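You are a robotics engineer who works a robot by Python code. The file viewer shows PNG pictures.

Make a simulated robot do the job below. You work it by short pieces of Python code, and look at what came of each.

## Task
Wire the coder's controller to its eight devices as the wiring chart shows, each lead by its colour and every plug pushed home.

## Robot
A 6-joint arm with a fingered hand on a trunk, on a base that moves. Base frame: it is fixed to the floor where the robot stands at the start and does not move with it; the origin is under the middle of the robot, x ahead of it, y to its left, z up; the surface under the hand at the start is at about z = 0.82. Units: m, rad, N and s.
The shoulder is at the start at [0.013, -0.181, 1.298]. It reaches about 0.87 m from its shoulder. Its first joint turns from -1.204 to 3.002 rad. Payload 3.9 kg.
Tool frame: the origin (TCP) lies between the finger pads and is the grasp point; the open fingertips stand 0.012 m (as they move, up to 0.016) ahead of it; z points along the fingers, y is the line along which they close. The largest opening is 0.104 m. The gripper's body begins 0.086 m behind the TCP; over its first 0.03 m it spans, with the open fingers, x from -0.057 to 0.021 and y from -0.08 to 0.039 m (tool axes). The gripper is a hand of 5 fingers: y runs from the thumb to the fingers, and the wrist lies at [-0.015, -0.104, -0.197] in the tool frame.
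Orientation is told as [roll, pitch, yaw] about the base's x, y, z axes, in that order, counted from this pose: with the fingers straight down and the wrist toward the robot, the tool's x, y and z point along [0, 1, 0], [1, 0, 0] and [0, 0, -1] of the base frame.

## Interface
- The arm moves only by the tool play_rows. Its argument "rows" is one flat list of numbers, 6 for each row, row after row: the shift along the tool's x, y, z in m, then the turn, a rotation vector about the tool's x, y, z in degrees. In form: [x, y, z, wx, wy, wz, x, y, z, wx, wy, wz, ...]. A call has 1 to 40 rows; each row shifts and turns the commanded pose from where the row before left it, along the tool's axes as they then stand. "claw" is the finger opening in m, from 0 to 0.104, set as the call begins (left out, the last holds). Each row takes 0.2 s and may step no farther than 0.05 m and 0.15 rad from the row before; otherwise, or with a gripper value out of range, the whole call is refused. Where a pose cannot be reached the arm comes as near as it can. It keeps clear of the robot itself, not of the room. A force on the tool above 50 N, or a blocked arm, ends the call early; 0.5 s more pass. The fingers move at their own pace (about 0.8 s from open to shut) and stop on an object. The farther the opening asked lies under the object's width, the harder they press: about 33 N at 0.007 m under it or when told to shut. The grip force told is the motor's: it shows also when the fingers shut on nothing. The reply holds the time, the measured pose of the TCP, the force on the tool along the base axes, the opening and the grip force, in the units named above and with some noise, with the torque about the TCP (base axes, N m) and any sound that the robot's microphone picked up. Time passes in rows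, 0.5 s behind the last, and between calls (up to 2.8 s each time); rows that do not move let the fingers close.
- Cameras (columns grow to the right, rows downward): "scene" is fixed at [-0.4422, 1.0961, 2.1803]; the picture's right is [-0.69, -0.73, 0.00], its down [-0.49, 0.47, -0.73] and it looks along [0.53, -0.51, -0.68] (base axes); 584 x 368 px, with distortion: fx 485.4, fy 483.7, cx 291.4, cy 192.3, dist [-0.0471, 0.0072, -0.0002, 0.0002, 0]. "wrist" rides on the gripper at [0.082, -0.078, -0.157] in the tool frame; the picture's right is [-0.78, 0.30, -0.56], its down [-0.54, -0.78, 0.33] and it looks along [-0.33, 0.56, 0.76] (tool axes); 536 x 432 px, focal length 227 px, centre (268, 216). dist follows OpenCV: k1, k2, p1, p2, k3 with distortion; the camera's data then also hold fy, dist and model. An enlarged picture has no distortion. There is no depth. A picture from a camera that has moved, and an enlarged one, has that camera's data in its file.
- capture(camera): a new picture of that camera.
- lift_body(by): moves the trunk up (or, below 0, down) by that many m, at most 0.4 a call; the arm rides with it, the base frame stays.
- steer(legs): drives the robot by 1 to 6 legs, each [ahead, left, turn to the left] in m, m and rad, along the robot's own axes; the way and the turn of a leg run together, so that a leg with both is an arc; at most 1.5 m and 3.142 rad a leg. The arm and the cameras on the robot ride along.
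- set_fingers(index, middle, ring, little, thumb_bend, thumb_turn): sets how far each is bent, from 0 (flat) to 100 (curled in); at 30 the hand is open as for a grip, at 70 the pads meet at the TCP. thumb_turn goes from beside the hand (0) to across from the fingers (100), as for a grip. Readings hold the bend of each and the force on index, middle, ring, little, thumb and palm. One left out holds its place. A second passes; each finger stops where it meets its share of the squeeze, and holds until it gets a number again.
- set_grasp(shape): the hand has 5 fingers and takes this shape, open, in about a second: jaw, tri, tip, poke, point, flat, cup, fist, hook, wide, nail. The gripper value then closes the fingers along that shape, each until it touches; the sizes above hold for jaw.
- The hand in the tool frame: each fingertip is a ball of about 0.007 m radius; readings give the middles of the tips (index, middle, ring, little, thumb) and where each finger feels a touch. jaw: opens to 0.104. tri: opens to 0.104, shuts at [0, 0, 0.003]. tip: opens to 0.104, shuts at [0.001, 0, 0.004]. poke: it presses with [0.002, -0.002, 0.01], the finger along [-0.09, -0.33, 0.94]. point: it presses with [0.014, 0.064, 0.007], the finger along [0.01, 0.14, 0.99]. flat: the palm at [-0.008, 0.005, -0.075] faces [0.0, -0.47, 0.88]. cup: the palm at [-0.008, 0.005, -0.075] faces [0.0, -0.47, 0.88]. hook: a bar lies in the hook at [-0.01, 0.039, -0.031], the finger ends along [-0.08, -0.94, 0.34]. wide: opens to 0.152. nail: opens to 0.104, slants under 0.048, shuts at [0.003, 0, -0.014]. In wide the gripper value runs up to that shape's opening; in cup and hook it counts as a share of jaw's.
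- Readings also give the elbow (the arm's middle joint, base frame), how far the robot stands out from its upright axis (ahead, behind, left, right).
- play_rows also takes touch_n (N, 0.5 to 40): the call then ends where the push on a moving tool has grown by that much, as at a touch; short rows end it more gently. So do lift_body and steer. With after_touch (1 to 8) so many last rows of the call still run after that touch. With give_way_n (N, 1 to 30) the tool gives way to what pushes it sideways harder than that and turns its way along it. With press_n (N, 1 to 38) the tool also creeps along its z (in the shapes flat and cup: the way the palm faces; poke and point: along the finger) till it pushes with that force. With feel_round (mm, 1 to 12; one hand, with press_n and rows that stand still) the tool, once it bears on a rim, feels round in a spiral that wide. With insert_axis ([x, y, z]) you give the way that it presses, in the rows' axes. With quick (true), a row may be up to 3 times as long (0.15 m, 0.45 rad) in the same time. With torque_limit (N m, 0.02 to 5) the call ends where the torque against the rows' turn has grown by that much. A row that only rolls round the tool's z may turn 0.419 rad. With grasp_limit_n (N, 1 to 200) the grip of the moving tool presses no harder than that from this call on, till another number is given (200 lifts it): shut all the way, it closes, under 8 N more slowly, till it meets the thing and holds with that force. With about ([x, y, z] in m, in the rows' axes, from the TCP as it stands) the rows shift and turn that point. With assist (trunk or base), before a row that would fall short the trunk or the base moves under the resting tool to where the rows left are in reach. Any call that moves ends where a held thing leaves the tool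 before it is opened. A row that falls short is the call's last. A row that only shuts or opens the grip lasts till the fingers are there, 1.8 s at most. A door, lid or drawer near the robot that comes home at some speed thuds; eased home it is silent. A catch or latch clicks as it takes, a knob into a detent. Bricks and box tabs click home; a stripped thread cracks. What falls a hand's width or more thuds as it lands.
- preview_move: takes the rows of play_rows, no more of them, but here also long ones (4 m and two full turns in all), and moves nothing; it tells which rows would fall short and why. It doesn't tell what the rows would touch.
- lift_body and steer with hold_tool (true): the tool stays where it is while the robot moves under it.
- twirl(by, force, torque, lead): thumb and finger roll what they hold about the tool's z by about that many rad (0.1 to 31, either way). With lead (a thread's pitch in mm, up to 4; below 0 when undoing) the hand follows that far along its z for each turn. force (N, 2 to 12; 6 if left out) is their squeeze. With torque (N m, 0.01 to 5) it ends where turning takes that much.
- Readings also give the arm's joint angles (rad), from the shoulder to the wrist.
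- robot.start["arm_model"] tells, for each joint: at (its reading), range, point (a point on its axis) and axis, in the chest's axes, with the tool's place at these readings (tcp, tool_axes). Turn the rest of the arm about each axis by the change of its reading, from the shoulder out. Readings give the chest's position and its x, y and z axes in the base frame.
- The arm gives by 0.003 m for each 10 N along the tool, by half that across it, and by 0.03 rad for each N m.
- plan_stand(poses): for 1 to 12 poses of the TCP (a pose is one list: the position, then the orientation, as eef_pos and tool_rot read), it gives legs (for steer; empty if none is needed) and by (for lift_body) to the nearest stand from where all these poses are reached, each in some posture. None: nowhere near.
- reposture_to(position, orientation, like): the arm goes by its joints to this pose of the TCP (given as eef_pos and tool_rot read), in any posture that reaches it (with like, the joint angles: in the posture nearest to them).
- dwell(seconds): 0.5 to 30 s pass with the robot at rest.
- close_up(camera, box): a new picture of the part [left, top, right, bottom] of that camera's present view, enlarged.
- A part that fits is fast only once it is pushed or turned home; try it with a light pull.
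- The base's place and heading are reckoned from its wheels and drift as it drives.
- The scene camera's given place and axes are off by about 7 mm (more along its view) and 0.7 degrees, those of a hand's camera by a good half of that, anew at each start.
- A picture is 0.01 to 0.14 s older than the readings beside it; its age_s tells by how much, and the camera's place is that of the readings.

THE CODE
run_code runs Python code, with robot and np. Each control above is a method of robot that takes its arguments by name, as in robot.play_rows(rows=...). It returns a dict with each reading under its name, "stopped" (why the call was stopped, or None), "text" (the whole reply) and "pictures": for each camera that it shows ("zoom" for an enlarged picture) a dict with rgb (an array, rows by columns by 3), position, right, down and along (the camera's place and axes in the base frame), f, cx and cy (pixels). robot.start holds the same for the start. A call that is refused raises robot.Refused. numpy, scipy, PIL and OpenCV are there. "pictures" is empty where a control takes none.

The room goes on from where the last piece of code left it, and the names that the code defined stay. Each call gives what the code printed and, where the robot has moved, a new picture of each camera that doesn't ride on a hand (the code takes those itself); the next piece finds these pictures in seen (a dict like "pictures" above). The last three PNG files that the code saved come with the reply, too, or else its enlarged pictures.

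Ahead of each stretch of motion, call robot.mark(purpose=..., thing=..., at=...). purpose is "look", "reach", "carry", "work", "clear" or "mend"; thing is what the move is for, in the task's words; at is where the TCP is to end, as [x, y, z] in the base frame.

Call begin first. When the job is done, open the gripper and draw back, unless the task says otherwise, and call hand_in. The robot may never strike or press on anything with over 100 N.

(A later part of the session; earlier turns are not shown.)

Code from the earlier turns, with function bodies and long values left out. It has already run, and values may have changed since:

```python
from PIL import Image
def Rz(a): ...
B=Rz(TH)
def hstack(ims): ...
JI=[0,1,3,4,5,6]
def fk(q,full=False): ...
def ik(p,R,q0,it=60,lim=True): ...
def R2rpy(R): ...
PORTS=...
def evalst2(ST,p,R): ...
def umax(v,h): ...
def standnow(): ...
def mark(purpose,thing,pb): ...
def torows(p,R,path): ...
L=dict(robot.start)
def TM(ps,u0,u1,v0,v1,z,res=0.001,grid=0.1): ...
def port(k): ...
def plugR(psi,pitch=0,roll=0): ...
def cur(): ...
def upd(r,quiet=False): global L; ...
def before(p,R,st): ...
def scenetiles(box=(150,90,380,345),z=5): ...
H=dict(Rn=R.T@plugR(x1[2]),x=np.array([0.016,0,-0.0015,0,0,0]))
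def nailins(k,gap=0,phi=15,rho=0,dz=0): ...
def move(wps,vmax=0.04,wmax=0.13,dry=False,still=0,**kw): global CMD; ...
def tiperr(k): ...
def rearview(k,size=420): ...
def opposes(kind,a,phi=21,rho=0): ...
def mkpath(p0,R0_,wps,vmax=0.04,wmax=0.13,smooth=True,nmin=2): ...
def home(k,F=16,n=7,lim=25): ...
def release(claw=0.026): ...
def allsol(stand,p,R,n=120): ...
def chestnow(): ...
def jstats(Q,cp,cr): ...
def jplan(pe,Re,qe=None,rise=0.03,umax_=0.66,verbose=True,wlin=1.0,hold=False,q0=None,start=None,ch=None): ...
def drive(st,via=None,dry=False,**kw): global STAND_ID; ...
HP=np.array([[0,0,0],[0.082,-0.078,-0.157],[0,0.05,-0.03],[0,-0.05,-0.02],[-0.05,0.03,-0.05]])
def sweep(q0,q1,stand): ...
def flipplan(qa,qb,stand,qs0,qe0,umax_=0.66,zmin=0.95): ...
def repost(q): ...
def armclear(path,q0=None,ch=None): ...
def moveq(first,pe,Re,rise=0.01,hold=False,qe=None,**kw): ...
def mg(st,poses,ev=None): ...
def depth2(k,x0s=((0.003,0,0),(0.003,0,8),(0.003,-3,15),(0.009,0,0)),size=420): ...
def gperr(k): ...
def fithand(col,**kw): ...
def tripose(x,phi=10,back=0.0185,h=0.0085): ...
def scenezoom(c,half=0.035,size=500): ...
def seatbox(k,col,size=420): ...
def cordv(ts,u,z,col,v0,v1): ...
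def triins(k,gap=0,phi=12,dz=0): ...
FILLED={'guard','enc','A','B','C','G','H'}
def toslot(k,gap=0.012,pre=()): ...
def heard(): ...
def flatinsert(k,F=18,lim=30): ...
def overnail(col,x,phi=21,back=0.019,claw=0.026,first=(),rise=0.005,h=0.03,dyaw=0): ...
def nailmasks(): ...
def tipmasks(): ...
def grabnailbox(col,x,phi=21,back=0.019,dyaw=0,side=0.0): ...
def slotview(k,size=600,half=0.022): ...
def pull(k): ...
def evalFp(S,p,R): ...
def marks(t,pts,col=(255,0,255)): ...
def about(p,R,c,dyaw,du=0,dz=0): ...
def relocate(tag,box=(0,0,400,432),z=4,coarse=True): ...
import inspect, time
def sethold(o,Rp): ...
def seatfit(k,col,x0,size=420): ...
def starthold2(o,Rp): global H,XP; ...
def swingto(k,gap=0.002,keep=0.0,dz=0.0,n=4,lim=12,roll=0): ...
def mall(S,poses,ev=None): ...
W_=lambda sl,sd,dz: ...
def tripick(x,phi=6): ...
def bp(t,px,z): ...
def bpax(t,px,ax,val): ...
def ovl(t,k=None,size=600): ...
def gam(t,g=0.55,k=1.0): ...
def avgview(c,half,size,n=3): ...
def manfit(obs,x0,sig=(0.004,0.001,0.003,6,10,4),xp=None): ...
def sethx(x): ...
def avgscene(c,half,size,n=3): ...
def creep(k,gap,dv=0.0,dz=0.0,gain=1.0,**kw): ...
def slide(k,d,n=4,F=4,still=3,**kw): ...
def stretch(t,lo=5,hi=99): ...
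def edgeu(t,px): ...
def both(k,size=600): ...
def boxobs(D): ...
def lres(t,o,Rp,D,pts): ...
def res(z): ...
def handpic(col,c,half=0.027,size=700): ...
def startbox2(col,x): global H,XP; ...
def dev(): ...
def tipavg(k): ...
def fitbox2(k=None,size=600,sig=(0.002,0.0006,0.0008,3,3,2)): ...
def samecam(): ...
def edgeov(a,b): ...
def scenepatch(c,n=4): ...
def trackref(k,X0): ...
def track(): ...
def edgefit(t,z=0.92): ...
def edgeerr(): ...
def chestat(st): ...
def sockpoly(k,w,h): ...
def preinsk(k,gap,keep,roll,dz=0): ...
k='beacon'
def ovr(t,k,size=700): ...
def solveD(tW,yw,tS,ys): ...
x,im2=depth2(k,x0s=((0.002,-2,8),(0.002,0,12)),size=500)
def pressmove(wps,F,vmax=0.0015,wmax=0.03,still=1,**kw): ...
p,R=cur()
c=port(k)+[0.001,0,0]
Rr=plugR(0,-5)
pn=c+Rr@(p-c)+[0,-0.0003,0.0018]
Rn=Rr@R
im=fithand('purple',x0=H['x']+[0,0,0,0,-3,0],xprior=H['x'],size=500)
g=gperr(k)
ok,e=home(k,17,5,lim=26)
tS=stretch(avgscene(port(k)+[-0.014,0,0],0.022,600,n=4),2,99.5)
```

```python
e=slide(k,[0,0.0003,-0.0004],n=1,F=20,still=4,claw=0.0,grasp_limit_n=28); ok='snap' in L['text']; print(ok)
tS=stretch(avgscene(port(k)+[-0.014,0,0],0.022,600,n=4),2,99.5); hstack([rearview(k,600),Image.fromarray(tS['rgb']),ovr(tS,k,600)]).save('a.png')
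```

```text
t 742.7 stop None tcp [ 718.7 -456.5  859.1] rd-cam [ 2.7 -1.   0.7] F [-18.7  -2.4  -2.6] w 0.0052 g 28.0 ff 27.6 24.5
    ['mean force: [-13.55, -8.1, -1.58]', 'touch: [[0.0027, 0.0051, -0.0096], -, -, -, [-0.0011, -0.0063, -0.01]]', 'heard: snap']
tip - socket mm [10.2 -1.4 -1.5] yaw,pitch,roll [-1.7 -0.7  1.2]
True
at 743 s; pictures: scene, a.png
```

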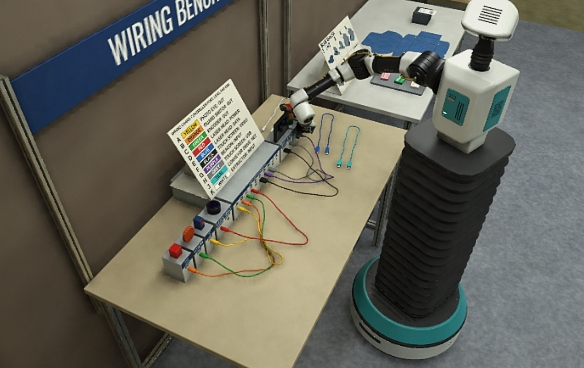

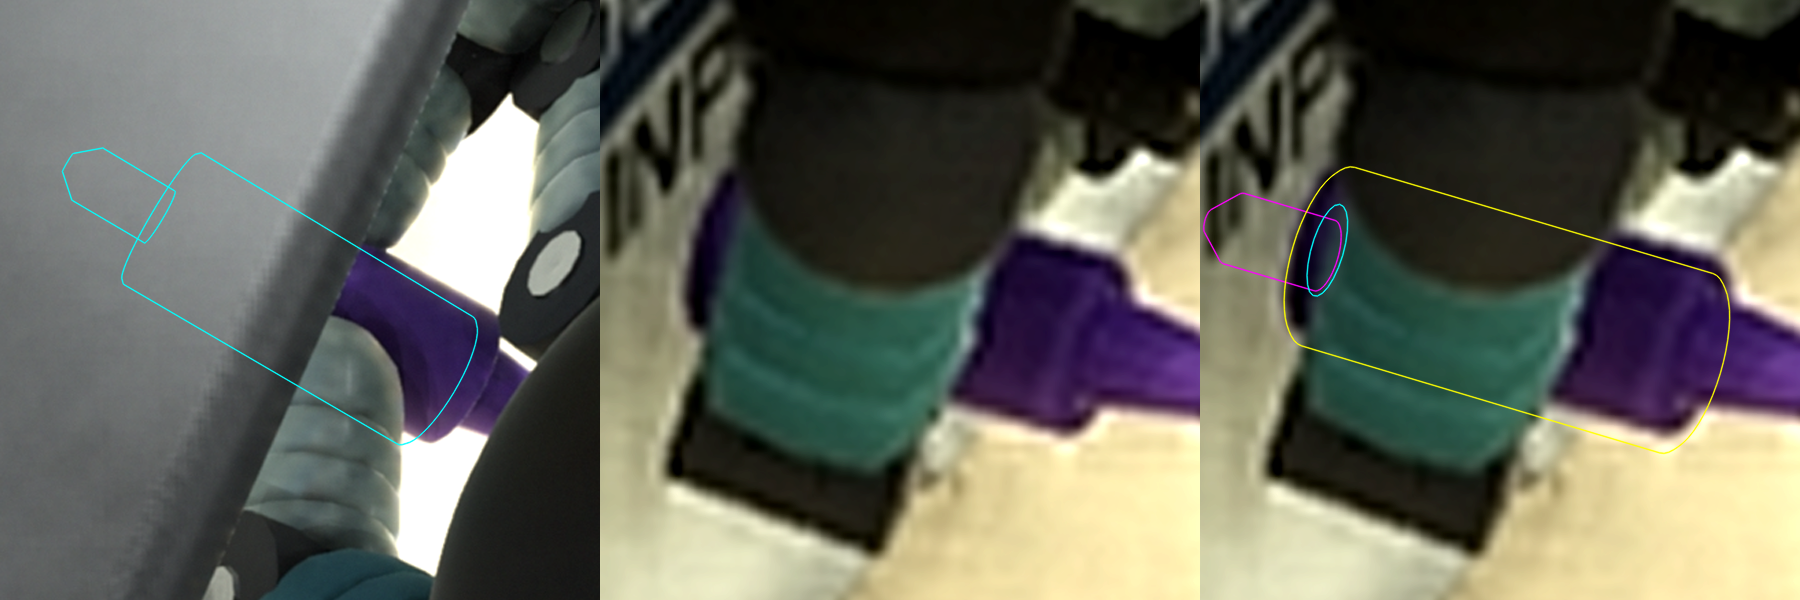

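```python
print(pull(k)); FILLED.add('beacon')
S4=np.array([(umax(v,h)-du,v,h,l) for h in range(-30,121,10) for v in np.arange(-1.0,0.9,0.04) for du in (0,0.05,0.1,0.2) for l in (0.05,-0.05,-0.15)])
tests={'B2 tri':tripick([0.578,-0.442,105],2),'T1 tri':tripick([0.498,-0.382,101],2),'W nail':opposes('pick',[0.887,-0.475,100]),'W nail lean10':opposes('pick',[0.887,-0.475,100],phi=10),
 'E':[triins('E',-0.008,2),triins('E',0.10,2,dz=0.02)],'data':[nailins('data',-0.008,21),nailins('data',0.1,21,dz=0.02)],'conv':[nailins('conv',-0.008,21),nailins('conv',0.1,21,dz=0.02)],'extr':[nailins('extr',-0.008,19),nailins('extr',0.1,19,dz=0.02)]}
t0=time.time()
for nm,ps in tests.items():
    for pn_,ev in (('F',evalFp),('N',evalst2)):
        m=mall(S4,ps,ev); g=m>0.2
        print(nm,pn_,g.sum(),'best',[(S4[j].round(2).tolist(),round(float(m[j]),2)) for j in np.argsort(-m)[:2]], ('h',S4[g,2].min(),S4[g,2].max(),'v',S4[g,1].min().round(2),S4[g,1].max().round(2)) if g.any() else '')
    if time.time()-t0>200: break
```

```text
t 743.9 stop None tcp [ 716.4 -454.2  860.4] rd-cam [ 1.1 -3.6 -0.8] F [ 7.7 -2.1 -2.7] w 0.0046 g 27.4 ff 26.2 25.6
    ['mean force: [0.1, -1.81, -1.69]', 'touch: [[0.005, 0.0062, -0.0073], -, -, -, [0.0019, -0.007, -0.0097]]']
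tip - socket mm [ 7.9  1.1 -0.1] yaw,pitch,roll [-1.4 -0.5  1.2]
(np.float64(7.667673681667167), array([ 0.008,  0.001, -0.   ]))
B2 tri F 302 best [([0.08, 0.0, 0.0, -0.05], 0.6), ([0.08, -0.08, 0.0, 0.05], 0.58)] ('h', np.float64(-30.0), np.float64(120.0), 'v', np.float64(-1.0), np.float64(0.08))
B2 tri N 729 best [([-0.1, -0.64, 70.0, 0.05], 0.77), ([-0.06, -0.44, 50.0, 0.05], 0.76)] ('h', np.float64(-30.0), np.float64(120.0), 'v', np.float64(-1.0), np.float64(0.12))
T1 tri F 305 best [([0.06, 0.04, -10.0, 0.05], 0.59), ([0.06, 0.12, -10.0, -0.05], 0.57)] ('h', np.float64(-30.0), np.float64(120.0), 'v', np.float64(-1.0), np.float64(0.24))
T1 tri N 701 best [([-0.17, -0.56, 70.0, 0.05], 0.77), ([-0.16, -0.36, 50.0, 0.05], 0.75)] ('h', np.float64(-30.0), np.float64(120.0), 'v', np.float64(-1.0), np.float64(0.24))
W nail F 0 best [([0.04, -0.48, 50.0, -0.15], -0.12), ([0.04, -0.52, 50.0, -0.15], -0.14)] 
W nail N 1 best [([0.05, -0.52, 60.0, -0.15], 0.23), ([0.03, -0.56, 60.0, -0.15], 0.2)] ('h', np.float64(60.0), np.float64(60.0), 'v', np.float64(-0.52), np.float64(-0.52))
W nail lean10 F 0 best [([0.04, -0.4, 50.0, -0.15], 0.02), ([0.04, -0.44, 50.0, -0.15], 0.0)] 
W nail lean10 N 6 best [([0.05, -0.52, 60.0, -0.15], 0.29), ([0.04, -0.48, 50.0, -0.15], 0.28)] ('h', np.float64(50.0), np.float64(60.0), 'v', np.float64(-0.56), np.float64(-0.4))
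at 744 s; pictures: scene
```

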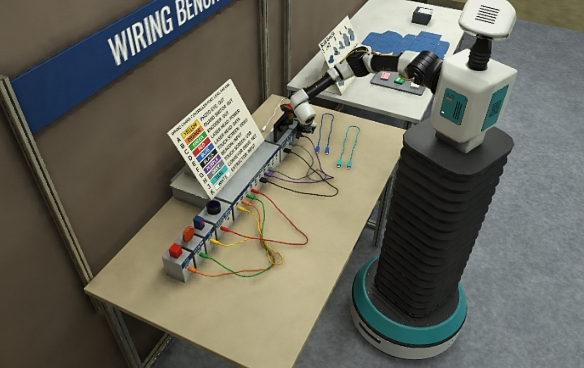

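```python
SNn=np.array([(umax(v,h)-du,v,h,0.05) for h in range(10,81,10) for v in np.arange(-0.6,0.52,0.04) for du in (0,0.05,0.1,0.17)])
t0=time.time()
xB2=np.array([0.578,-0.442,105]); xB1=np.array([0.621,-0.428,107]); xT1=np.array([0.498,-0.382,101]); xT2=np.array([0.454,-0.392,100])
tri_=lambda k:[triins(k,-0.008,2),triins(k,0.11,2,dz=0.02)]; nl_=lambda k,ph=21,rho=0:[nailins(k,-0.008,ph,rho),nailins(k,0.11,ph,rho,dz=0.02)]
OPS=dict(B2=tripick(xB2,2),E=tri_('E'),B1=opposes('pick',xB1),data=nl_('data'),T1=tripick(xT1,2),J=tri_('J'),T2=opposes('pick',xT2),conv=nl_('conv'),K=nl_('K',19,15),extr=nl_('extr',19))
s=standnow(); SNn=np.vstack([s,SNn]); MN={k_:mall(SNn,v_,evalst2) for k_,v_ in OPS.items()}; print(time.time()-t0)
for k_,m in MN.items():
    print(k_,'here %.2f'%m[0],' '.join('h%d:[%.2f,%.2f]'%(h,SNn[(m>0.25)&(SNn[:,2]==h),1].min(),SNn[(m>0.25)&(SNn[:,2]==h),1].max()) for h in range(10,81,10) if ((m>0.25)&(SNn[:,2]==h)).any()))
```

```text
22.67739748954773
B2 here -1.00 h10:[-0.24,0.04] h20:[-0.40,0.04] h30:[-0.52,-0.08] h40:[-0.56,-0.20] h50:[-0.60,-0.28] h60:[-0.60,-0.44] h70:[-0.60,-0.52] h80:[-0.60,-0.60]
E here -1.00 h40:[0.24,0.24]
B1 here -1.00 h10:[-0.28,-0.12] h20:[-0.40,-0.12] h30:[-0.52,-0.12] h40:[-0.56,-0.16] h50:[-0.60,-0.36] h60:[-0.60,-0.48] h70:[-0.60,-0.56]
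data here -1.00 h30:[0.40,0.44] h40:[0.32,0.52] h50:[0.32,0.36]
T1 here -1.00 h10:[-0.16,0.16] h20:[-0.24,0.08] h30:[-0.32,0.00] h40:[-0.40,-0.20] h50:[-0.48,-0.32] h60:[-0.60,-0.40] h70:[-0.60,-0.44] h80:[-0.60,-0.52]
J here -1.00 
T2 here -1.00 h10:[-0.24,0.08] h20:[-0.28,0.04] h30:[-0.36,-0.04] h40:[-0.44,-0.28] h50:[-0.52,-0.36] h60:[-0.60,-0.44] h70:[-0.60,-0.52] h80:[-0.60,-0.56]
conv here -1.00 h20:[-0.28,-0.24] h30:[-0.36,-0.16] h40:[-0.44,-0.28] h50:[-0.44,-0.40]
K here 0.07 h20:[0.00,0.12] h30:[-0.08,0.16] h40:[-0.16,0.04] h50:[-0.20,-0.12]
extr here -1.00 h20:[-0.20,-0.16] h30:[-0.28,-0.08] h40:[-0.32,-0.20] h50:[-0.32,-0.32]
at 744 s; pictures: none, as the robot has not moved
```

```python
t0=time.time()
for k_ in ('E','J'):
    Sx=np.array([(umax(v,h)-du,v,h,l) for h in range(10,71,10) for v in PORTS[k_]+np.arange(-0.05,0.55,0.04) for du in (0,0.04,0.1) for l in (0.05,-0.03,-0.1)])
    for ph in (2,5):
        ps=[triins(k_,-0.008,ph),triins(k_,0.11,ph,dz=0.02)]; m=mall(Sx,ps,evalst2); j=m.argmax()
        print(k_,ph,[(Sx[j].round(2).tolist(),round(float(m[j]),2)) for j in np.argsort(-m)[:4]],[evalst2(Sx[[j]],*q)[1][0][JI].round(2) for q in ps])
SFx=np.array([(umax(v,h)-du,v,h,0.05) for h in range(-20,61,10) for v in np.arange(-0.5,0.3,0.04) for du in (0,0.05,0.1)])
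for k_ in ('B2','B1','T1','T2'):
    m=mall(SFx,OPS[k_],evalFp); j=m.argmax()
    print(k_,' '.join('h%d:[%.2f,%.2f]'%(h,SFx[(m>0.25)&(SFx[:,2]==h),1].min(),SFx[(m>0.25)&(SFx[:,2]==h),1].max()) for h in range(-20,61,10) if ((m>0.25)&(SFx[:,2]==h)).any()),SFx[j].round(2),evalFp(SFx[[j]],*OPS[k_][0])[1][0][JI].round(2))
print(time.time()-t0)
```

```text
E 2 [([0.04, 0.24, 40.0, 0.05], 0.25), ([0.0, 0.16, 50.0, 0.05], 0.24), ([0.04, 0.32, 30.0, -0.03], 0.22), ([0.0, 0.32, 30.0, -0.1], 0.19)] [array([ 0.38,  0.69,  0.84,  0.02, -1.53,  1.91]), array([-0.31,  0.98,  1.67,  0.48, -1.75,  2.39])]
E 5 [([0.04, 0.24, 40.0, 0.05], 0.29), ([0.04, 0.28, 30.0, 0.05], 0.26), ([0.0, 0.16, 50.0, 0.05], 0.24), ([0.05, 0.36, 20.0, -0.03], 0.21)] [array([ 0.32,  0.71,  0.93,  0.04, -1.52,  1.97]), array([-0.37,  1.  ,  1.71,  0.47, -1.71,  2.46])]
J 2 [([0.04, 0.09, 40.0, 0.05], 0.25), ([0.0, 0.01, 50.0, 0.05], 0.24), ([0.04, 0.17, 30.0, -0.03], 0.22), ([0.0, 0.17, 30.0, -0.1], 0.19)] [array([ 0.38,  0.69,  0.84,  0.02, -1.53,  1.91]), array([-0.31,  0.98,  1.67,  0.48, -1.75,  2.39])]
J 5 [([0.04, 0.09, 40.0, 0.05], 0.29), ([0.04, 0.13, 30.0, 0.05], 0.26), ([0.0, 0.01, 50.0, 0.05], 0.24), ([0.05, 0.21, 20.0, -0.03], 0.21)] [array([ 0.32,  0.71,  0.93,  0.04, -1.52,  1.97]), array([-0.37,  1.  ,  1.71,  0.47, -1.71,  2.46])]
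B2 h-20:[-0.14,-0.14] h-10:[-0.18,-0.06] h0:[-0.26,-0.02] h10:[-0.22,-0.02] h20:[-0.18,0.02] h30:[-0.14,-0.02] h40:[-0.38,-0.30] h50:[-0.46,-0.38] h60:[-0.50,-0.46] [ 0.08 -0.1   0.    0.05] [ 0.29  0.57  1.   -2.11  0.87  2.37]
B1 h0:[-0.26,-0.22] h10:[-0.38,-0.18] h20:[-0.34,-0.18] h30:[-0.30,-0.14] h40:[-0.34,-0.22] h50:[-0.50,-0.30] [ 0.04 -0.18 30.    0.05] [-0.09  0.84  0.83 -1.2   0.7   2.25]
T1 h-20:[-0.02,0.06] h-10:[-0.10,0.10] h0:[-0.10,0.14] h10:[-0.06,0.14] h20:[-0.22,0.10] h30:[-0.26,-0.22] h40:[-0.26,-0.26] [  0.06   0.02 -10.     0.05] [ 0.29  0.55  1.02 -2.1   0.92  2.28]
T2 h-20:[-0.06,-0.02] h-10:[-0.18,0.02] h0:[-0.18,0.06] h10:[-0.14,0.06] h20:[-0.14,0.02] h30:[-0.38,-0.34] h40:[-0.42,-0.38] [ 0.08 -0.02  0.    0.05] [-0.08  0.74  1.06 -1.47  0.86  2.24]
22.9473717212677
at 744 s; pictures: none, as the robot has not moved
```

```python
stB=np.array([0.04,-0.2,40,0.05]); print(umax(-0.2,40))
pg,Rg=tripose(xB2,2,0.0215); hov=(pg+[0,0,0.06],Rg)
for st in (stB,np.array([0.04,-0.24,40,0.05]),np.array([0.04,-0.28,40,0.05]),np.array([0.04,-0.2,30,0.05])):
    m,Q,W=evalst2([st],*hov); print(st,m.round(2),Q[0][JI].round(2),mg(st,[(pg,Rg)],evalst2), evalst2([st],*before(*triins('E',0.13,2,dz=0.02),np.array([0.04,0.24,40,0.05])))[0] if False else '')
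qa=np.array(L['joint angles'],float); print(qa)
qb=evalst2([stB],*hov)[1][0]
best=[]
for qs,qe in (([-0.5,1.0,0,1.9,-2.0,1.2,0.5],[-0.3,0.9,0,1.9,0.5,-1.2,0.3]),([-0.3,1.2,0,2.0,-1.2,0.8,0.2],[-0.3,1.2,0,2.0,0.2,-0.8,0.0]),([-0.6,1.3,0,2.0,-1.5,1.0,0.8],[-0.4,1.3,0,1.9,0.6,-1.0,-0.5])):
    best.append(flipplan(qa,qb,standnow(),np.array(qs),np.array(qe),umax_=0.68,zmin=0.93))
```

```text
0.04141905329593615
[ 0.04 -0.2  40.    0.05] [-1.] [-1.01  1.36  1.52 -0.65 -0.18  2.39] -0.037776780424735645 
[ 0.04 -0.24 40.    0.05] [-1.] [-0.98  1.31  1.73 -0.17 -0.36  1.85] 0.19918235536609874 
[ 0.04 -0.28 40.    0.05] [-1.] [-0.9   1.28  1.87  0.01 -0.51  1.63] 0.4342878490650856 
[ 0.04 -0.2  30.    0.05] [0.03] [-0.73  1.25  1.8   0.35 -0.44  1.14] 0.4928063825185536 
[-0.429  1.25   0.     1.274 -2.304  1.393 -0.555]
cost 1.61 [-0.26  1.29  1.66 -2.01  0.93 -0.05] [-0.77  1.16  1.63 -1.22 -0.51  1.89]
max u 0.68 min z 0.93 off line 0.03
[[0.65, -0.16, 0.97], [0.63, -0.14, 0.96], [0.63, -0.15, 0.96], [0.64, -0.16, 0.95], [0.65, -0.19, 0.94], [0.67, -0.24, 0.93]]
sv [0.05 0.04] signs [ 1. -1.] 1.0 -1.0 z axes [[0.3, 0.81, -0.51], [0.66, 0.18, -0.73]]
cost 1.61 [-0.26  1.29  1.66 -2.01  0.93 -0.05] [-0.77  1.16  1.63 -1.22 -0.51  1.89]
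max u 0.68 min z 0.93 off line 0.03
[[0.65, -0.16, 0.97], [0.63, -0.14, 0.96], [0.63, -0.15, 0.96], [0.64, -0.16, 0.95], [0.65, -0.19, 0.94], [0.67, -0.24, 0.93]]
sv [0.05 0.04] signs [ 1. -1.] 1.0 -1.0 z axes [[0.3, 0.81, -0.51], [0.66, 0.18, -0.73]]
cost 1.61 [-0.26  1.29  1.66 -2.01  0.93 -0.05] [-0.77  1.16  1.63 -1.22 -0.51  1.89]
max u 0.68 min z 0.93 off line 0.03
[[0.65, -0.16, 0.97], [0.63, -0.14, 0.96], [0.63, -0.15, 0.96], [0.64, -0.16, 0.95], [0.65, -0.19, 0.94], [0.67, -0.24, 0.93]]
sv [0.05 0.04] signs [ 1. -1.] 1.0 -1.0 z axes [[0.3, 0.81, -0.51], [0.66, 0.18, -0.73]]
at 744 s; pictures: none, as the robot has not moved
```

```python
stE=np.array([0.04,0.24,40,0.05]); qE=evalst2([stE],*triins('E',0.12,2,dz=0.02))[1][0]; print(qE[JI].round(2),np.sign(jstats(qE[None],np.zeros(3),np.eye(3))[5]))
Sx=np.array([(umax(v,h)-du,v,h,l) for h in (10,20,30,40) for v in np.arange(-0.36,0.06,0.04) for du in (0,0.05,0.1) for l in (0.05,)])
ps=[(pg,Rg),(pg+[0,0,0.055],Rg)]; r=[evalst2(Sx,*q) for q in ps]; m=np.minimum(r[0][0],r[1][0]); dt=[np.sign(jstats(q[1],np.zeros(3),np.eye(3))[5]) for q in r]
for j in np.argsort(-m)[:60]:
    if m[j]>0.25 and Sx[j,1]>-0.25: print(Sx[j].round(2),round(m[j],2),r[0][1][j][JI].round(2),r[1][1][j][JI].round(2),dt[0][j],dt[1][j])
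```

```text
[-0.37  1.01  1.71  0.52 -1.74  2.44] [-1.]
[ 0.05 -0.2  20.    0.05] 0.71 [-0.14  0.63  1.64  0.56 -0.83  0.17] [-0.2   0.77  1.8   0.6  -0.9   0.31] -1.0 -1.0
[ 0.06 -0.12 10.    0.05] 0.67 [ 0.06  0.59  1.46  0.74 -0.9  -0.19] [ 0.02  0.69  1.63  0.76 -0.99 -0.05] -1.0 -1.0
[ 0.   -0.16 20.    0.05] 0.66 [ 0.04  0.67  1.4   0.73 -0.82 -0.03] [-0.02  0.79  1.57  0.76 -0.89  0.11] -1.0 -1.0
[ 0.   -0.2  20.    0.05] 0.65 [ 0.06  0.58  1.44  0.6  -0.87  0.02] [ 0.02  0.68  1.61  0.63 -0.97  0.14] -1.0 -1.0
[-0.06 -0.24 30.    0.05] 0.65 [ 0.05  0.67  1.35  0.62 -0.79  0.16] [-0.01  0.79  1.52  0.65 -0.88  0.29] -1.0 -1.0
[ 0.06 -0.08 10.    0.05] 0.65 [ 0.07  0.67  1.38  0.87 -0.86 -0.27] [ 0.01  0.79  1.56  0.89 -0.93 -0.12] -1.0 -1.0
[-0.01 -0.24 30.    0.05] 0.61 [-0.17  0.72  1.55  0.55 -0.75  0.35] [-0.26  0.89  1.72  0.58 -0.8   0.52] -1.0 -1.0
[-0.05 -0.2  20.    0.05] 0.59 [ 0.28  0.53  1.2   0.62 -0.88 -0.13] [ 0.24  0.6   1.39  0.63 -1.   -0.02] -1.0 -1.0
[ 0.05 -0.16 20.    0.05] 0.58 [-0.18  0.74  1.59  0.69 -0.75  0.14] [-0.27  0.91  1.76  0.71 -0.77  0.33] -1.0 -1.0
[ 0.01 -0.12 10.    0.05] 0.58 [ 0.28  0.52  1.23  0.73 -0.93 -0.32] [ 0.24  0.6   1.42  0.73 -1.04 -0.2 ] -1.0 -1.0
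[-0.05 -0.16 20.    0.05] 0.58 [ 0.28  0.6   1.14  0.74 -0.85 -0.21] [ 0.23  0.69  1.33  0.75 -0.96 -0.08] -1.0 -1.0
[ 0.01 -0.08 10.    0.05] 0.57 [ 0.31  0.59  1.13  0.85 -0.91 -0.42] [ 0.26  0.67  1.33  0.85 -1.01 -0.28] -1.0 -1.0
[ 0.05 -0.24 20.    0.05] 0.56 [-0.09  0.52  1.67  0.45 -0.91  0.17] [-0.12  0.62  1.83  0.48 -1.01  0.28] -1.0 -1.0
[ 0.   -0.12 20.    0.05] 0.56 [ 0.03  0.75  1.33  0.87 -0.77 -0.12] [-0.05  0.88  1.5   0.89 -0.82  0.04] -1.0 -1.0
[ 0.06 -0.04 10.    0.05] 0.56 [ 0.1   0.74  1.28  1.01 -0.84 -0.39] [ 0.03  0.86  1.46  1.03 -0.89 -0.23] -1.0 -1.0
[-0.06 -0.2  30.    0.05] 0.55 [ 0.01  0.76  1.31  0.75 -0.73  0.1 ] [-0.08  0.89  1.49  0.78 -0.79  0.27] -1.0 -1.0
[ 0.06 -0.16 10.    0.05] 0.54 [ 0.06  0.5   1.52  0.62 -0.95 -0.13] [ 0.04  0.59  1.69  0.64 -1.06 -0.02] -1.0 -1.0
[ 0.   -0.24 20.    0.05] 0.51 [ 0.09  0.48  1.47  0.48 -0.92  0.05] [ 0.07  0.56  1.64  0.51 -1.05  0.15] -1.0 -1.0
[-0.05 -0.24 20.    0.05] 0.48 [ 0.29  0.45  1.24  0.51 -0.9  -0.07] [ 0.26  0.51  1.42  0.52 -1.05  0.02] -1.0 -1.0
[-0.05 -0.12 20.    0.05] 0.48 [ 0.3   0.67  1.04  0.87 -0.82 -0.32] [ 0.22  0.76  1.26  0.87 -0.92 -0.16] -1.0 -1.0
[-0.04 -0.16 10.    0.05] 0.47 [ 0.48  0.4   1.01  0.61 -0.92 -0.38] [ 0.45  0.44  1.22  0.59 -1.07 -0.27] -1.0 -1.0
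[ 0.   -0.08 20.    0.05] 0.47 [ 0.04  0.81  1.23  1.02 -0.74 -0.25] [-0.07  0.96  1.42  1.04 -0.76 -0.06] -1.0 -1.0
[ 0.01 -0.16 10.    0.05] 0.47 [ 0.26  0.44  1.3   0.61 -0.95 -0.25] [ 0.24  0.51  1.48  0.62 -1.08 -0.14] -1.0 -1.0
[ 0.06 -0.   10.    0.05] 0.46 [ 0.16  0.78  1.13  1.14 -0.84 -0.55] [ 0.07  0.91  1.33  1.16 -0.87 -0.37] -1.0 -1.0
[-0.06 -0.16 30.    0.05] 0.46 [-0.02  0.83  1.24  0.9  -0.68  0.01] [-0.14  0.99  1.43  0.92 -0.7   0.2 ] -1.0 -1.0
[-0.04 -0.12 10.    0.05] 0.45 [ 0.53  0.46  0.9   0.72 -0.9  -0.48] [ 0.47  0.51  1.14  0.69 -1.04 -0.34] -1.0 -1.0
[ 0.01 -0.04 10.    0.05] 0.44 [ 0.37  0.65  0.99  0.96 -0.9  -0.56] [ 0.3   0.73  1.21  0.96 -0.99 -0.39] -1.0 -1.0
[ 0.05 -0.12 20.    0.05] 0.43 [-0.22  0.84  1.53  0.83 -0.67  0.08] [-0.35  1.03  1.69  0.85 -0.64  0.3 ] -1.0 -1.0
[-0.01 -0.2  30.    0.05] 0.42 [-0.23  0.82  1.52  0.66 -0.66  0.34] [-0.37  1.03  1.68  0.68 -0.65  0.57] -1.0 -1.0
[ 0.   -0.04 20.    0.05] 0.39 [ 0.08  0.86  1.1   1.18 -0.74 -0.42] [-0.05  1.01  1.3   1.2  -0.74 -0.22] -1.0 -1.0
[ 0.06 -0.2  10.    0.05] 0.39 [ 0.07  0.4   1.57  0.49 -0.99 -0.1 ] [ 0.07  0.46  1.73  0.52 -1.12 -0.01] -1.0 -1.0
[-0.06 -0.12 30.    0.05] 0.37 [-0.02  0.89  1.15  1.07 -0.64 -0.13] [-0.18  1.06  1.35  1.09 -0.63  0.09] -1.0 -1.0
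[ 0.04 -0.24 30.    0.05] 0.37 [-0.37  0.77  1.72  0.43 -0.7   0.55] [-0.51  1.    1.87  0.43 -0.69  0.82] -1.0 -1.0
[-0.04 -0.2  10.    0.05] 0.37 [ 0.46  0.32  1.07  0.5  -0.93 -0.3 ] [ 0.44  0.36  1.27  0.49 -1.09 -0.21] -1.0 -1.0
[-0.05 -0.08 20.    0.05] 0.34 [ 0.35  0.72  0.9   1.   -0.81 -0.48] [ 0.25  0.82  1.15  0.99 -0.89 -0.28] -1.0 -1.0
[ 0.01 -0.2  10.    0.05] 0.34 [ 0.26  0.36  1.35  0.5  -0.98 -0.2 ] [ 0.25  0.41  1.52  0.51 -1.13 -0.11] -1.0 -1.0
[ 0.06  0.04 10.    0.05] 0.31 [ 0.28  0.81  0.91  1.25 -0.87 -0.75] [ 0.15  0.93  1.16  1.27 -0.9  -0.54] -1.0 -1.0
[ 0.05 -0.08 20.    0.05] 0.3 [-0.24  0.92  1.45  1.01 -0.61 -0.04] [-0.41  1.14  1.62  1.02 -0.53  0.22] -1.0 -1.0
[-0.06 -0.08 30.    0.05] 0.3 [ 0.01  0.94  1.02  1.25 -0.64 -0.33] [-0.18  1.11  1.25  1.29 -0.6  -0.09] -1.0 -1.0
[ 0.05  0.04 20.    0.05] 0.28 [-0.06  1.02  0.99  1.6  -0.68 -0.71] [-0.31  1.23  1.22  1.74 -0.56 -0.52] -1.0 -1.0
[ 0.   -0.   20.    0.05] 0.27 [ 0.19  0.89  0.89  1.32 -0.77 -0.65] [ 0.01  1.03  1.15  1.35 -0.76 -0.41] -1.0 -1.0
[-0.04 -0.08 10.    0.05] 0.26 [ 0.61  0.52  0.73  0.83 -0.87 -0.63] [ 0.52  0.58  1.02  0.79 -1.02 -0.44] -1.0 -1.0
at 744 s; pictures: none, as the robot has not moved
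```

```python
def pairsearch(pick,ins,target,S1,S2,thr=0.3,n=8,ev=None,frm=None):
    ev=evalst2 if ev is None else ev; m1=mall(S1,pick,ev); m2=mall(S2,ins,ev); out=[]; s=standnow() if frm is None else frm
    for i in np.where(m1>0.15)[0]:
        for j in np.where(m2>0.15)[0]:
            a,b=S1[i],S2[j]
            if abs(a[3]-b[3])>0.005: continue
            T=Rz(np.radians(b[2]-a[2]))@(pick[0][0]-[a[0],a[1],0])+[b[0],b[1],0]
            c=2*np.hypot(*(T[:2]-target))+3*max(0,thr-m1[i])+3*max(0,thr-m2[j])+0.5*np.hypot(a[0]-s[0],a[1]-s[1])+0.002*abs(a[2]-s[2])+0.002*abs(a[2]-b[2])
            out.append((c,a,b,m1[i],m2[j],T))
    out.sort(key=lambda q:q[0])
    for q in out[:n]: print('%.2f'%q[0],q[1].round(3),q[2].round(3),'m %.2f %.2f'%q[3:5],q[5][:2].round(3))
    return out
S1=np.array([(umax(v,h)-du,v,h,0.05) for h in (10,15,20,25,30,35,40) for v in np.arange(-0.3,0.1,0.03) for du in (0,0.03,0.06,0.1)])
S2=np.array([(umax(v,h)-du,v,h,0.05) for h in (20,25,30,35,40,45,50) for v in np.arange(0.1,0.42,0.02) for du in (0,0.02,0.04)])
PB=pairsearch([(pg,Rg),(pg+[0,0,0.055],Rg)],[triins('E',-0.008,2),triins('E',0.09,2,dz=0.012)],np.array([0.56,-0.11]),S1,S2,thr=0.28)
```

```text
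0.49 [-0.019 -0.3   40.     0.05 ] [ 0.045  0.24  30.     0.05 ] m 0.35 0.22 [ 0.609 -0.025]
0.50 [-0.019 -0.3   40.     0.05 ] [ 0.045  0.22  30.     0.05 ] m 0.35 0.21 [ 0.609 -0.045]
0.50 [-0.019 -0.3   40.     0.05 ] [ 0.043  0.28  35.     0.05 ] m 0.35 0.27 [0.628 0.066]
0.51 [-0.059 -0.27  40.     0.05 ] [ 0.043  0.28  35.     0.05 ] m 0.37 0.27 [0.665 0.032]
0.51 [-0.059 -0.27  40.     0.05 ] [ 0.045  0.24  30.     0.05 ] m 0.37 0.22 [ 0.643 -0.061]
0.51 [-0.057 -0.18  35.     0.05 ] [ 0.043  0.28  35.     0.05 ] m 0.30 0.27 [ 0.683 -0.002]
0.51 [-0.017 -0.24  35.     0.05 ] [ 0.045  0.24  30.     0.05 ] m 0.35 0.22 [ 0.624 -0.034]
0.52 [-0.019 -0.3   40.     0.05 ] [ 0.043  0.26  35.     0.05 ] m 0.35 0.26 [0.628 0.046]
at 744 s; pictures: none, as the robot has not moved
```

```python
S1=np.array([(umax(v,h)-du,v,h,0.05) for h in (35,40,45,50,55,60) for v in np.arange(-0.5,-0.15,0.03) for du in (0,0.03,0.06,0.1,0.14)])
S2=np.array([(umax(v,h)-du,v,h,0.05) for h in (30,35,40,45,50,55,60) for v in np.arange(0.0,0.34,0.02) for du in (0,0.02,0.04,0.07)])
PB=pairsearch([(pg,Rg),(pg+[0,0,0.055],Rg)],[triins('E',-0.008,2),triins('E',0.09,2,dz=0.012)],np.array([0.57,-0.10]),S1,S2,thr=0.26,n=10)
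```

```text
0.38 [-0.058 -0.38  50.     0.05 ] [ 0.045  0.24  30.     0.05 ] m 0.33 0.22 [ 0.619 -0.057]
0.38 [-0.059 -0.32  45.     0.05 ] [ 0.045  0.24  30.     0.05 ] m 0.31 0.22 [ 0.628 -0.064]
0.39 [-0.019 -0.35  45.     0.05 ] [ 0.045  0.24  30.     0.05 ] m 0.32 0.22 [ 0.597 -0.025]
0.39 [-0.019 -0.29  40.     0.05 ] [ 0.045  0.24  30.     0.05 ] m 0.27 0.22 [ 0.608 -0.034]
0.39 [-0.019 -0.35  45.     0.05 ] [ 0.045  0.22  30.     0.05 ] m 0.32 0.21 [ 0.597 -0.045]
0.39 [-0.056 -0.44  55.     0.05 ] [ 0.045  0.24  30.     0.05 ] m 0.39 0.22 [ 0.615 -0.051]
0.40 [-0.019 -0.29  40.     0.05 ] [ 0.045  0.22  30.     0.05 ] m 0.27 0.21 [ 0.608 -0.054]
0.40 [-0.096 -0.41  55.     0.05 ] [ 0.043  0.26  35.     0.05 ] m 0.33 0.26 [ 0.663 -0.022]
0.40 [-0.058 -0.38  50.     0.05 ] [ 0.045  0.22  30.     0.05 ] m 0.33 0.21 [ 0.619 -0.077]
0.40 [-0.058 -0.38  50.     0.05 ] [ 0.043  0.26  35.     0.05 ] m 0.33 0.26 [0.641 0.014]
at 744 s; pictures: none, as the robot has not moved
```

```python
stB=np.array([-0.019,-0.35,45,0.05]); stE=np.array([0.045,0.23,30,0.05]); hov=(pg+[0,0,0.055],Rg)
m,Q,W=evalst2([stB],*hov); qb=Q[0]; print(m,qb.round(2))
qa=np.array(L['joint angles'],float); qa[[0,1,3]]+=[-0.1,0.05,0.3]
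FL=[]
for qs,qe in (([-0.5,1.0,0,1.9,-2.0,1.2,0.5],[-0.3,0.9,0,1.9,0.5,-1.2,0.3]),([-0.6,1.3,0,2.0,-1.0,0.8,0.0],[-0.4,1.3,0,1.9,0.0,-0.8,0.0])):
    FL.append(flipplan(qa,qb,standnow(),np.array(qs),np.array(qe),umax_=0.66,zmin=0.935))
print(HP)
```

```text
[0.318] [-0.54  1.05  0.    1.81  0.32 -0.73  1.15]
cost 1.27 [-0.35  1.32  1.71 -1.83  1.   -0.27] [-0.5   0.89  1.89 -0.05 -0.47  0.86]
max u 0.66 min z 0.93 off line 0.13
[[0.59, -0.17, 0.96], [0.54, -0.11, 0.99], [0.55, -0.08, 1.03], [0.59, -0.08, 1.04], [0.62, -0.11, 1.01], [0.62, -0.16, 0.93]]
sv [0.04 0.04] signs [ 1. -1.] 1.0 -1.0 z axes [[0.05, 0.78, -0.62], [0.27, 0.23, -0.93]]
cost 1.27 [-0.35  1.32  1.71 -1.83  1.   -0.27] [-0.5   0.89  1.89 -0.05 -0.47  0.86]
max u 0.66 min z 0.93 off line 0.13
[[0.59, -0.17, 0.96], [0.54, -0.11, 0.99], [0.55, -0.08, 1.03], [0.59, -0.08, 1.04], [0.62, -0.11, 1.01], [0.62, -0.16, 0.93]]
sv [0.04 0.04] signs [ 1. -1.] 1.0 -1.0 z axes [[0.05, 0.78, -0.62], [0.27, 0.23, -0.93]]
[[ 0.     0.     0.   ]
 [ 0.082 -0.078 -0.157]
 [ 0.     0.05  -0.03 ]
 [ 0.    -0.05  -0.02 ]
 [-0.05   0.03  -0.05 ]]
at 744 s; pictures: none, as the robot has not moved
```

```python
(a,Pa,Ra),(b,Pb,Rb)=FL[0]
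p,R=cur(); first=[(p+[-0.006,0,0.024],R,0.012),(p+[-0.035,0.005,0.036],R,0.02)]
cp,cr=chestnow(); q0=np.array(L['joint angles'],float)
for pp,RR in mkpath(p,R,first,0.02,0.1): q0,_=ik(cr.T@(pp-cp),cr.T@RR,q0)
wp=jplan(Pa,Ra,qe=a,rise=0.01,umax_=0.68,q0=q0,start=first[-1][:2]); path=mkpath(p,R,first+wp); armclear(path); move(first+wp,dry=True)
X=np.array([[pp+RR@h for h in HP] for pp,RR in path]); print(X[:,:,2].min(1).round(3))
```

```text
jplan qe [-0.28  1.25  1.7  -1.9   1.08 -0.28] min sv 0.032 flips 0 elbow 1.23 col 0.34 max tilt 52
[[0.681, -0.449, 0.896], [0.664, -0.404, 0.908], [0.65, -0.352, 0.923], [0.637, -0.312, 0.935], [0.618, -0.267, 0.943], [0.604, -0.216, 0.95], [0.587, -0.175, 0.955]]
   arm clearance 0.012 ('cam', array([ 0.757, -0.386,  1.048]))
path n 18 margin 0.33 err 0.0000 elbow z 1.236 maxdq 0.13 qend [-0.28  1.25  1.7  -1.9   1.08 -0.28]
every row is in reach
[0.865 0.875 0.884 0.892 0.898 0.902 0.905 0.91  0.916 0.925 0.933 0.939 0.94  0.939 0.938 0.936 0.935 0.935]
at 744 s; pictures: scene
```

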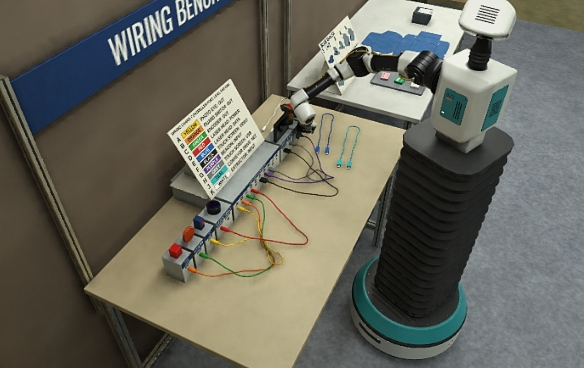

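```python
mark('clear','purple lead plug in the beacon INPUT',Pa)
release(0.025); p,R=cur(); first=[(p+[-0.006,0,0.024],R,0.012),(p+[-0.035,0.005,0.036],R,0.02)]
moveq(first,Pa,Ra,rise=0.01,qe=a)
t=scenezoom(port('beacon')+[-0.015,0.02,0],0.05,600); ts=scenetiles(); SN=ts
hstack([Image.fromarray(t['rgb']),Image.fromarray(np.array(TM(ts,0.36,0.80,-0.80,0.0,0.825,res=0.0007)))]).save('a.png'); print(L['joint angles'])
```

```text
t 746.1 stop None tcp [ 715.8 -455.8  860.4] rd-cam [ 1.6 -2.5 -0.8] F [1.  0.8 0.2] w 0.0256 g 0.1 ff 0.0 0.0
    ['mean force: [0.79, 0.16, -0.03]']
jplan qe [-0.29  1.25  1.7  -1.89  1.08 -0.28] min sv 0.029 flips 0 elbow 1.21 col 0.33 max tilt 52
[[0.681, -0.451, 0.896], [0.662, -0.405, 0.907], [0.648, -0.349, 0.921], [0.638, -0.313, 0.935], [0.618, -0.269, 0.943], [0.603, -0.214, 0.95], [0.587, -0.175, 0.955]]
t 750.9 stop None tcp [ 584.1 -174.8  955.8] rd-cam [ 0.8 -1.8 -0.7] F [-0.3  0.6  0.1] w 0.0251 g 0.1 ff 0.1 0.0
    miss mm [-3.  -0.1  0.6] deg [ 0.12  0.32 -0.2 ] margin 0.26
[-0.312, 1.281, 0.0, 1.723, -1.878, 1.052, -0.255]
at 751 s; pictures: scene, a.png
```

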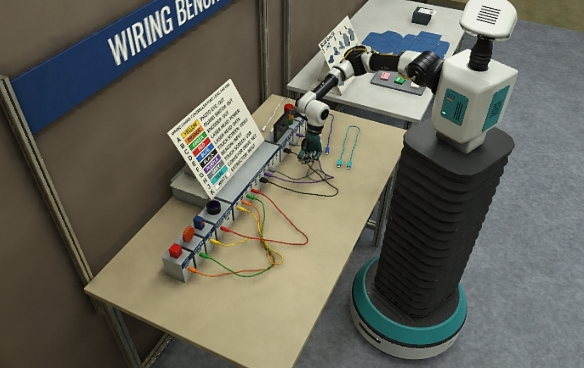

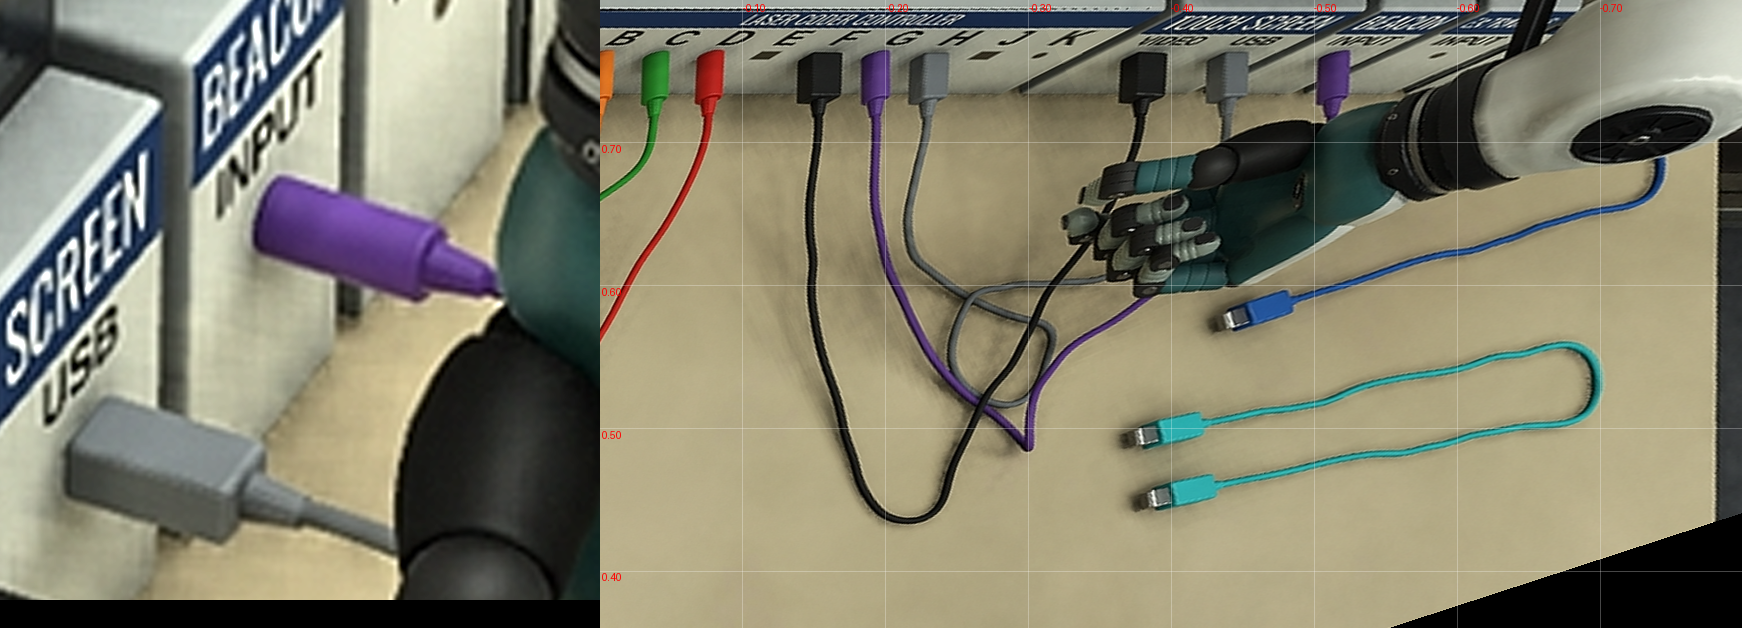

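```python
sweep(np.array(L['joint angles']),b,standnow())
mark('reach','blue lead plug',pg); repost(b)
ts=scenetiles(); SN=ts; Image.fromarray(np.array(TM(ts,0.36,0.80,-0.80,0.0,0.825,res=0.0007))).save('a.png'); drive(stB,dry=True)
```

```text
max u 0.66 min z 0.93 off line 0.13
[[0.58, -0.17, 0.95], [0.53, -0.11, 0.99], [0.54, -0.08, 1.03], [0.58, -0.08, 1.04], [0.62, -0.11, 1.01], [0.62, -0.16, 0.93]]
   reposture to [ 0.621 -0.168  0.939]
t 754.8 stop None tcp [ 621.6 -164.7  940.8] rd-cam [ 0.1 -2.7 -2. ] F [ 0.1 -0.2  0.4] w 0.0251 g 0.1 ff 0.0 0.1
   q [-1.04   1.997  1.628 -0.258  0.232  0.733]
   drive clearance 0.024 tcp u 0.580..0.622 end [ 0.58  -0.376  0.941]
at 755 s; pictures: scene, a.png
```

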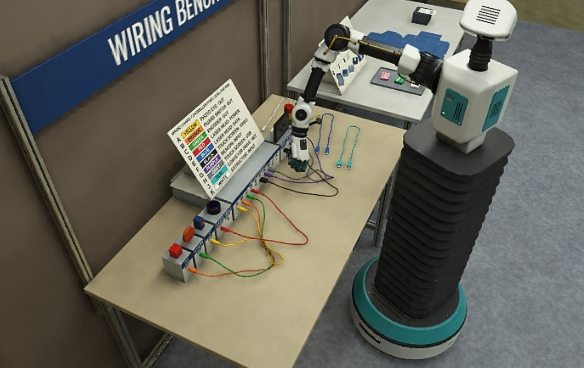

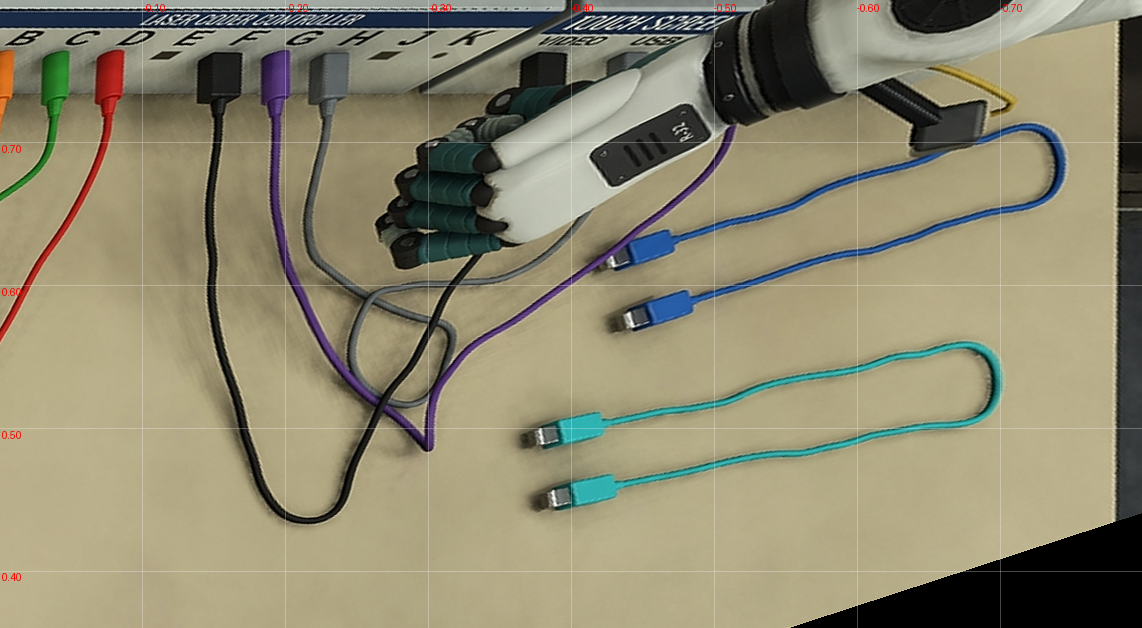

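```python
q=np.array(L['joint angles']); cp,cr=chestnow(); st=jstats(q[None],cp,cr); print('sv',st[2],'det',st[5],L['trunk travel left (down, up)'],standnow())
p,R=cur()
for s_ in allsol(standnow(),p,R,n=300): j=jstats(s_[1][None],cp,cr); print(round(s_[0],2),s_[1][JI].round(2),j[2].round(3),np.sign(j[5]))
tt=np.linspace(0,1,11); Q=q+(qb-q)*tt[:,None]; j=jstats(Q,cp,cr); print(np.sign(j[5]),j[2].round(3)); print(j[0].round(2))
print(L['text'])
```

```text
sv [0.032] det [-0.] [-0.45, 0.007] [ 0.051 -0.348 65.252  0.05 ]
0.57 [-0.02  1.03  1.46 -1.81  1.17  1.39] [0.072] [1.]
0.45 [-0.07  0.95  1.87  1.11 -1.26 -1.36] [0.06] [-1.]
0.12 [-1.03  1.98  1.62 -0.26  0.24  0.72] [0.033] [-1.]
-0.1 [-0.95  2.11  1.89  1.67 -0.09 -1.06] [0.005] [1.]
-0.11 [-0.96  2.18  1.87  1.99 -0.06 -1.32] [0.004] [-1.]
[-1. -1. -1. -1.  1.  1.  1. -1. -1. -1. -1.] [0.032 0.02  0.009 0.001 0.004 0.004 0.    0.008 0.019 0.032 0.047]
[[ 0.62 -0.17  0.94]
 [ 0.64 -0.17  0.95]
 [ 0.66 -0.17  0.96]
 [ 0.68 -0.18  0.96]
 [ 0.69 -0.19  0.96]
 [ 0.7  -0.21  0.96]
 [ 0.7  -0.22  0.95]
 [ 0.7  -0.23  0.94]
 [ 0.69 -0.24  0.92]
 [ 0.68 -0.25  0.91]
 [ 0.66 -0.25  0.89]]
time_s: 754.8
eef_pos: [0.6376, 0.0792, 0.9388]
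tool_rot: [-0.377, 0.374, 2.938]
force: [0.2, -0.1, 0.4]
ft_torque: [-0.03, 0.0, 0.01]
gripper_width: 0.0251
grasp_force: 0.1
shape: nail
bend: [71.0, 93.0, 95.0, 96.0, 50.0, 100.0]
finger forces: [0.0, 0.0, 0.0, 0.0, 0.1, 0.0]
fingertips: [[0.0024, 0.0199, -0.0128], [-0.0081, -0.0025, -0.0482], [-0.0239, -0.0062, -0.0548], [-0.0358, -0.0085, -0.0623], [0.0021, -0.021, -0.0145]]
joint angles: [-1.04, 1.997, 0.0, 1.628, -0.258, 0.232, 0.733]
elbow: [0.6651, -0.1846, 1.3948]
trunk travel left (down, up): [-0.45, 0.007]
robot x, y, heading: [0.1821, -0.3089, 1.538]
stands out: [0.449, 0.316, 0.284, 0.57]
chest position: [0.1861, -0.3409, 1.3465]
chest axes: [[0.033, 0.9995, -0.0008], [-0.9994, 0.033, 0.004], [0.004, 0.0007, 1.0]]
at 755 s; pictures: none, as the robot has not moved
```

```python
print(R.round(2)); print(Rb.round(2)); print(R2rpy(B@Rb), b)
pb_,Rb_=fk(b); print((cr@Rb_).round(2))
qq,e=ik(cr.T@(p-cp),cr.T@R,b); print(qq.round(2),e)
```

```text
[[-0.42 -0.76  0.49]
 [-0.84  0.53  0.11]
 [-0.35 -0.37 -0.86]]
[[-0.87  0.42  0.27]
 [ 0.48  0.85  0.23]
 [-0.13  0.33 -0.93]]
[-0.365  0.379  2.945] [-0.497  0.889  0.     1.887 -0.053 -0.467  0.862]
[[-0.87  0.41  0.27]
 [ 0.48  0.84  0.24]
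 [-0.13  0.34 -0.93]]
[-0.05  0.91  0.    1.86  1.07 -1.3  -1.37] 3.106689527561312e-08
at 755 s; pictures: none, as the robot has not moved
```

```python
import types
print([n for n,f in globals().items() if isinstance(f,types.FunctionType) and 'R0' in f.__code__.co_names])
R0=np.array([[0,1,0],[1,0,0],[0,0,-1.]]).T; print(R2rpy(B@cur()[1]).round(3),L['tool_rot'])
# names that helpers rely on
used=set(); 
def names(c):
    s=set(c.co_names)
    for k_ in c.co_consts:
        if isinstance(k_,types.CodeType): s|=names(k_)
    return s
for n,f in list(globals().items()):
    if isinstance(f,types.FunctionType): used|={m for m in names(f.__code__) if m in globals() and not isinstance(globals()[m],(types.FunctionType,types.ModuleType,type))}
print(sorted(used))
ch=chestat(stB); p1,R1=Rz(np.radians(stB[2]-standnow()[2]))@(p-[*standnow()[:2],0])+[*stB[:2],0],Rz(np.radians(stB[2]-standnow()[2]))@R
wp=jplan(*hov,qe=qb,rise=0.01,ch=ch,start=(p1,R1)); sweep(np.array(L['joint angles']),qb,stB)
```

```text
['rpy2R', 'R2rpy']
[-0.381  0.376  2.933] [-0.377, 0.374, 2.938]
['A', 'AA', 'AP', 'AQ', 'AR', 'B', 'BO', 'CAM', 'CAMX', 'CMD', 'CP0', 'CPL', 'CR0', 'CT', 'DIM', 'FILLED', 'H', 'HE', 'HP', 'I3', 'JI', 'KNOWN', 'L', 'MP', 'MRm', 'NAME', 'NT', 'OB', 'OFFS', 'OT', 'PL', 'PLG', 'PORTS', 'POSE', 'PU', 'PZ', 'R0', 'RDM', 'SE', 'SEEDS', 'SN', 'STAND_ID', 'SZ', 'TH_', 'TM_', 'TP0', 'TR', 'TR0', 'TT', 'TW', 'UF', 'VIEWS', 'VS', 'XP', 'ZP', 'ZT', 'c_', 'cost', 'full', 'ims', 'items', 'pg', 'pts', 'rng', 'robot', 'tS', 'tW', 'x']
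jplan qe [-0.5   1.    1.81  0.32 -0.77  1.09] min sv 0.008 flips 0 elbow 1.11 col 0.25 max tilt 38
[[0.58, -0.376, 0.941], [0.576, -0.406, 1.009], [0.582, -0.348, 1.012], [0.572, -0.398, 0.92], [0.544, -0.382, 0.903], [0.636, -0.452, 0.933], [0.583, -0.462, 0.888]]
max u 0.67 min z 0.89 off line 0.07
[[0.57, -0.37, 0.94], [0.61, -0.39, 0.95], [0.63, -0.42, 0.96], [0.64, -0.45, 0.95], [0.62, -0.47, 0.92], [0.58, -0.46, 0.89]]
at 755 s; pictures: none, as the robot has not moved
```

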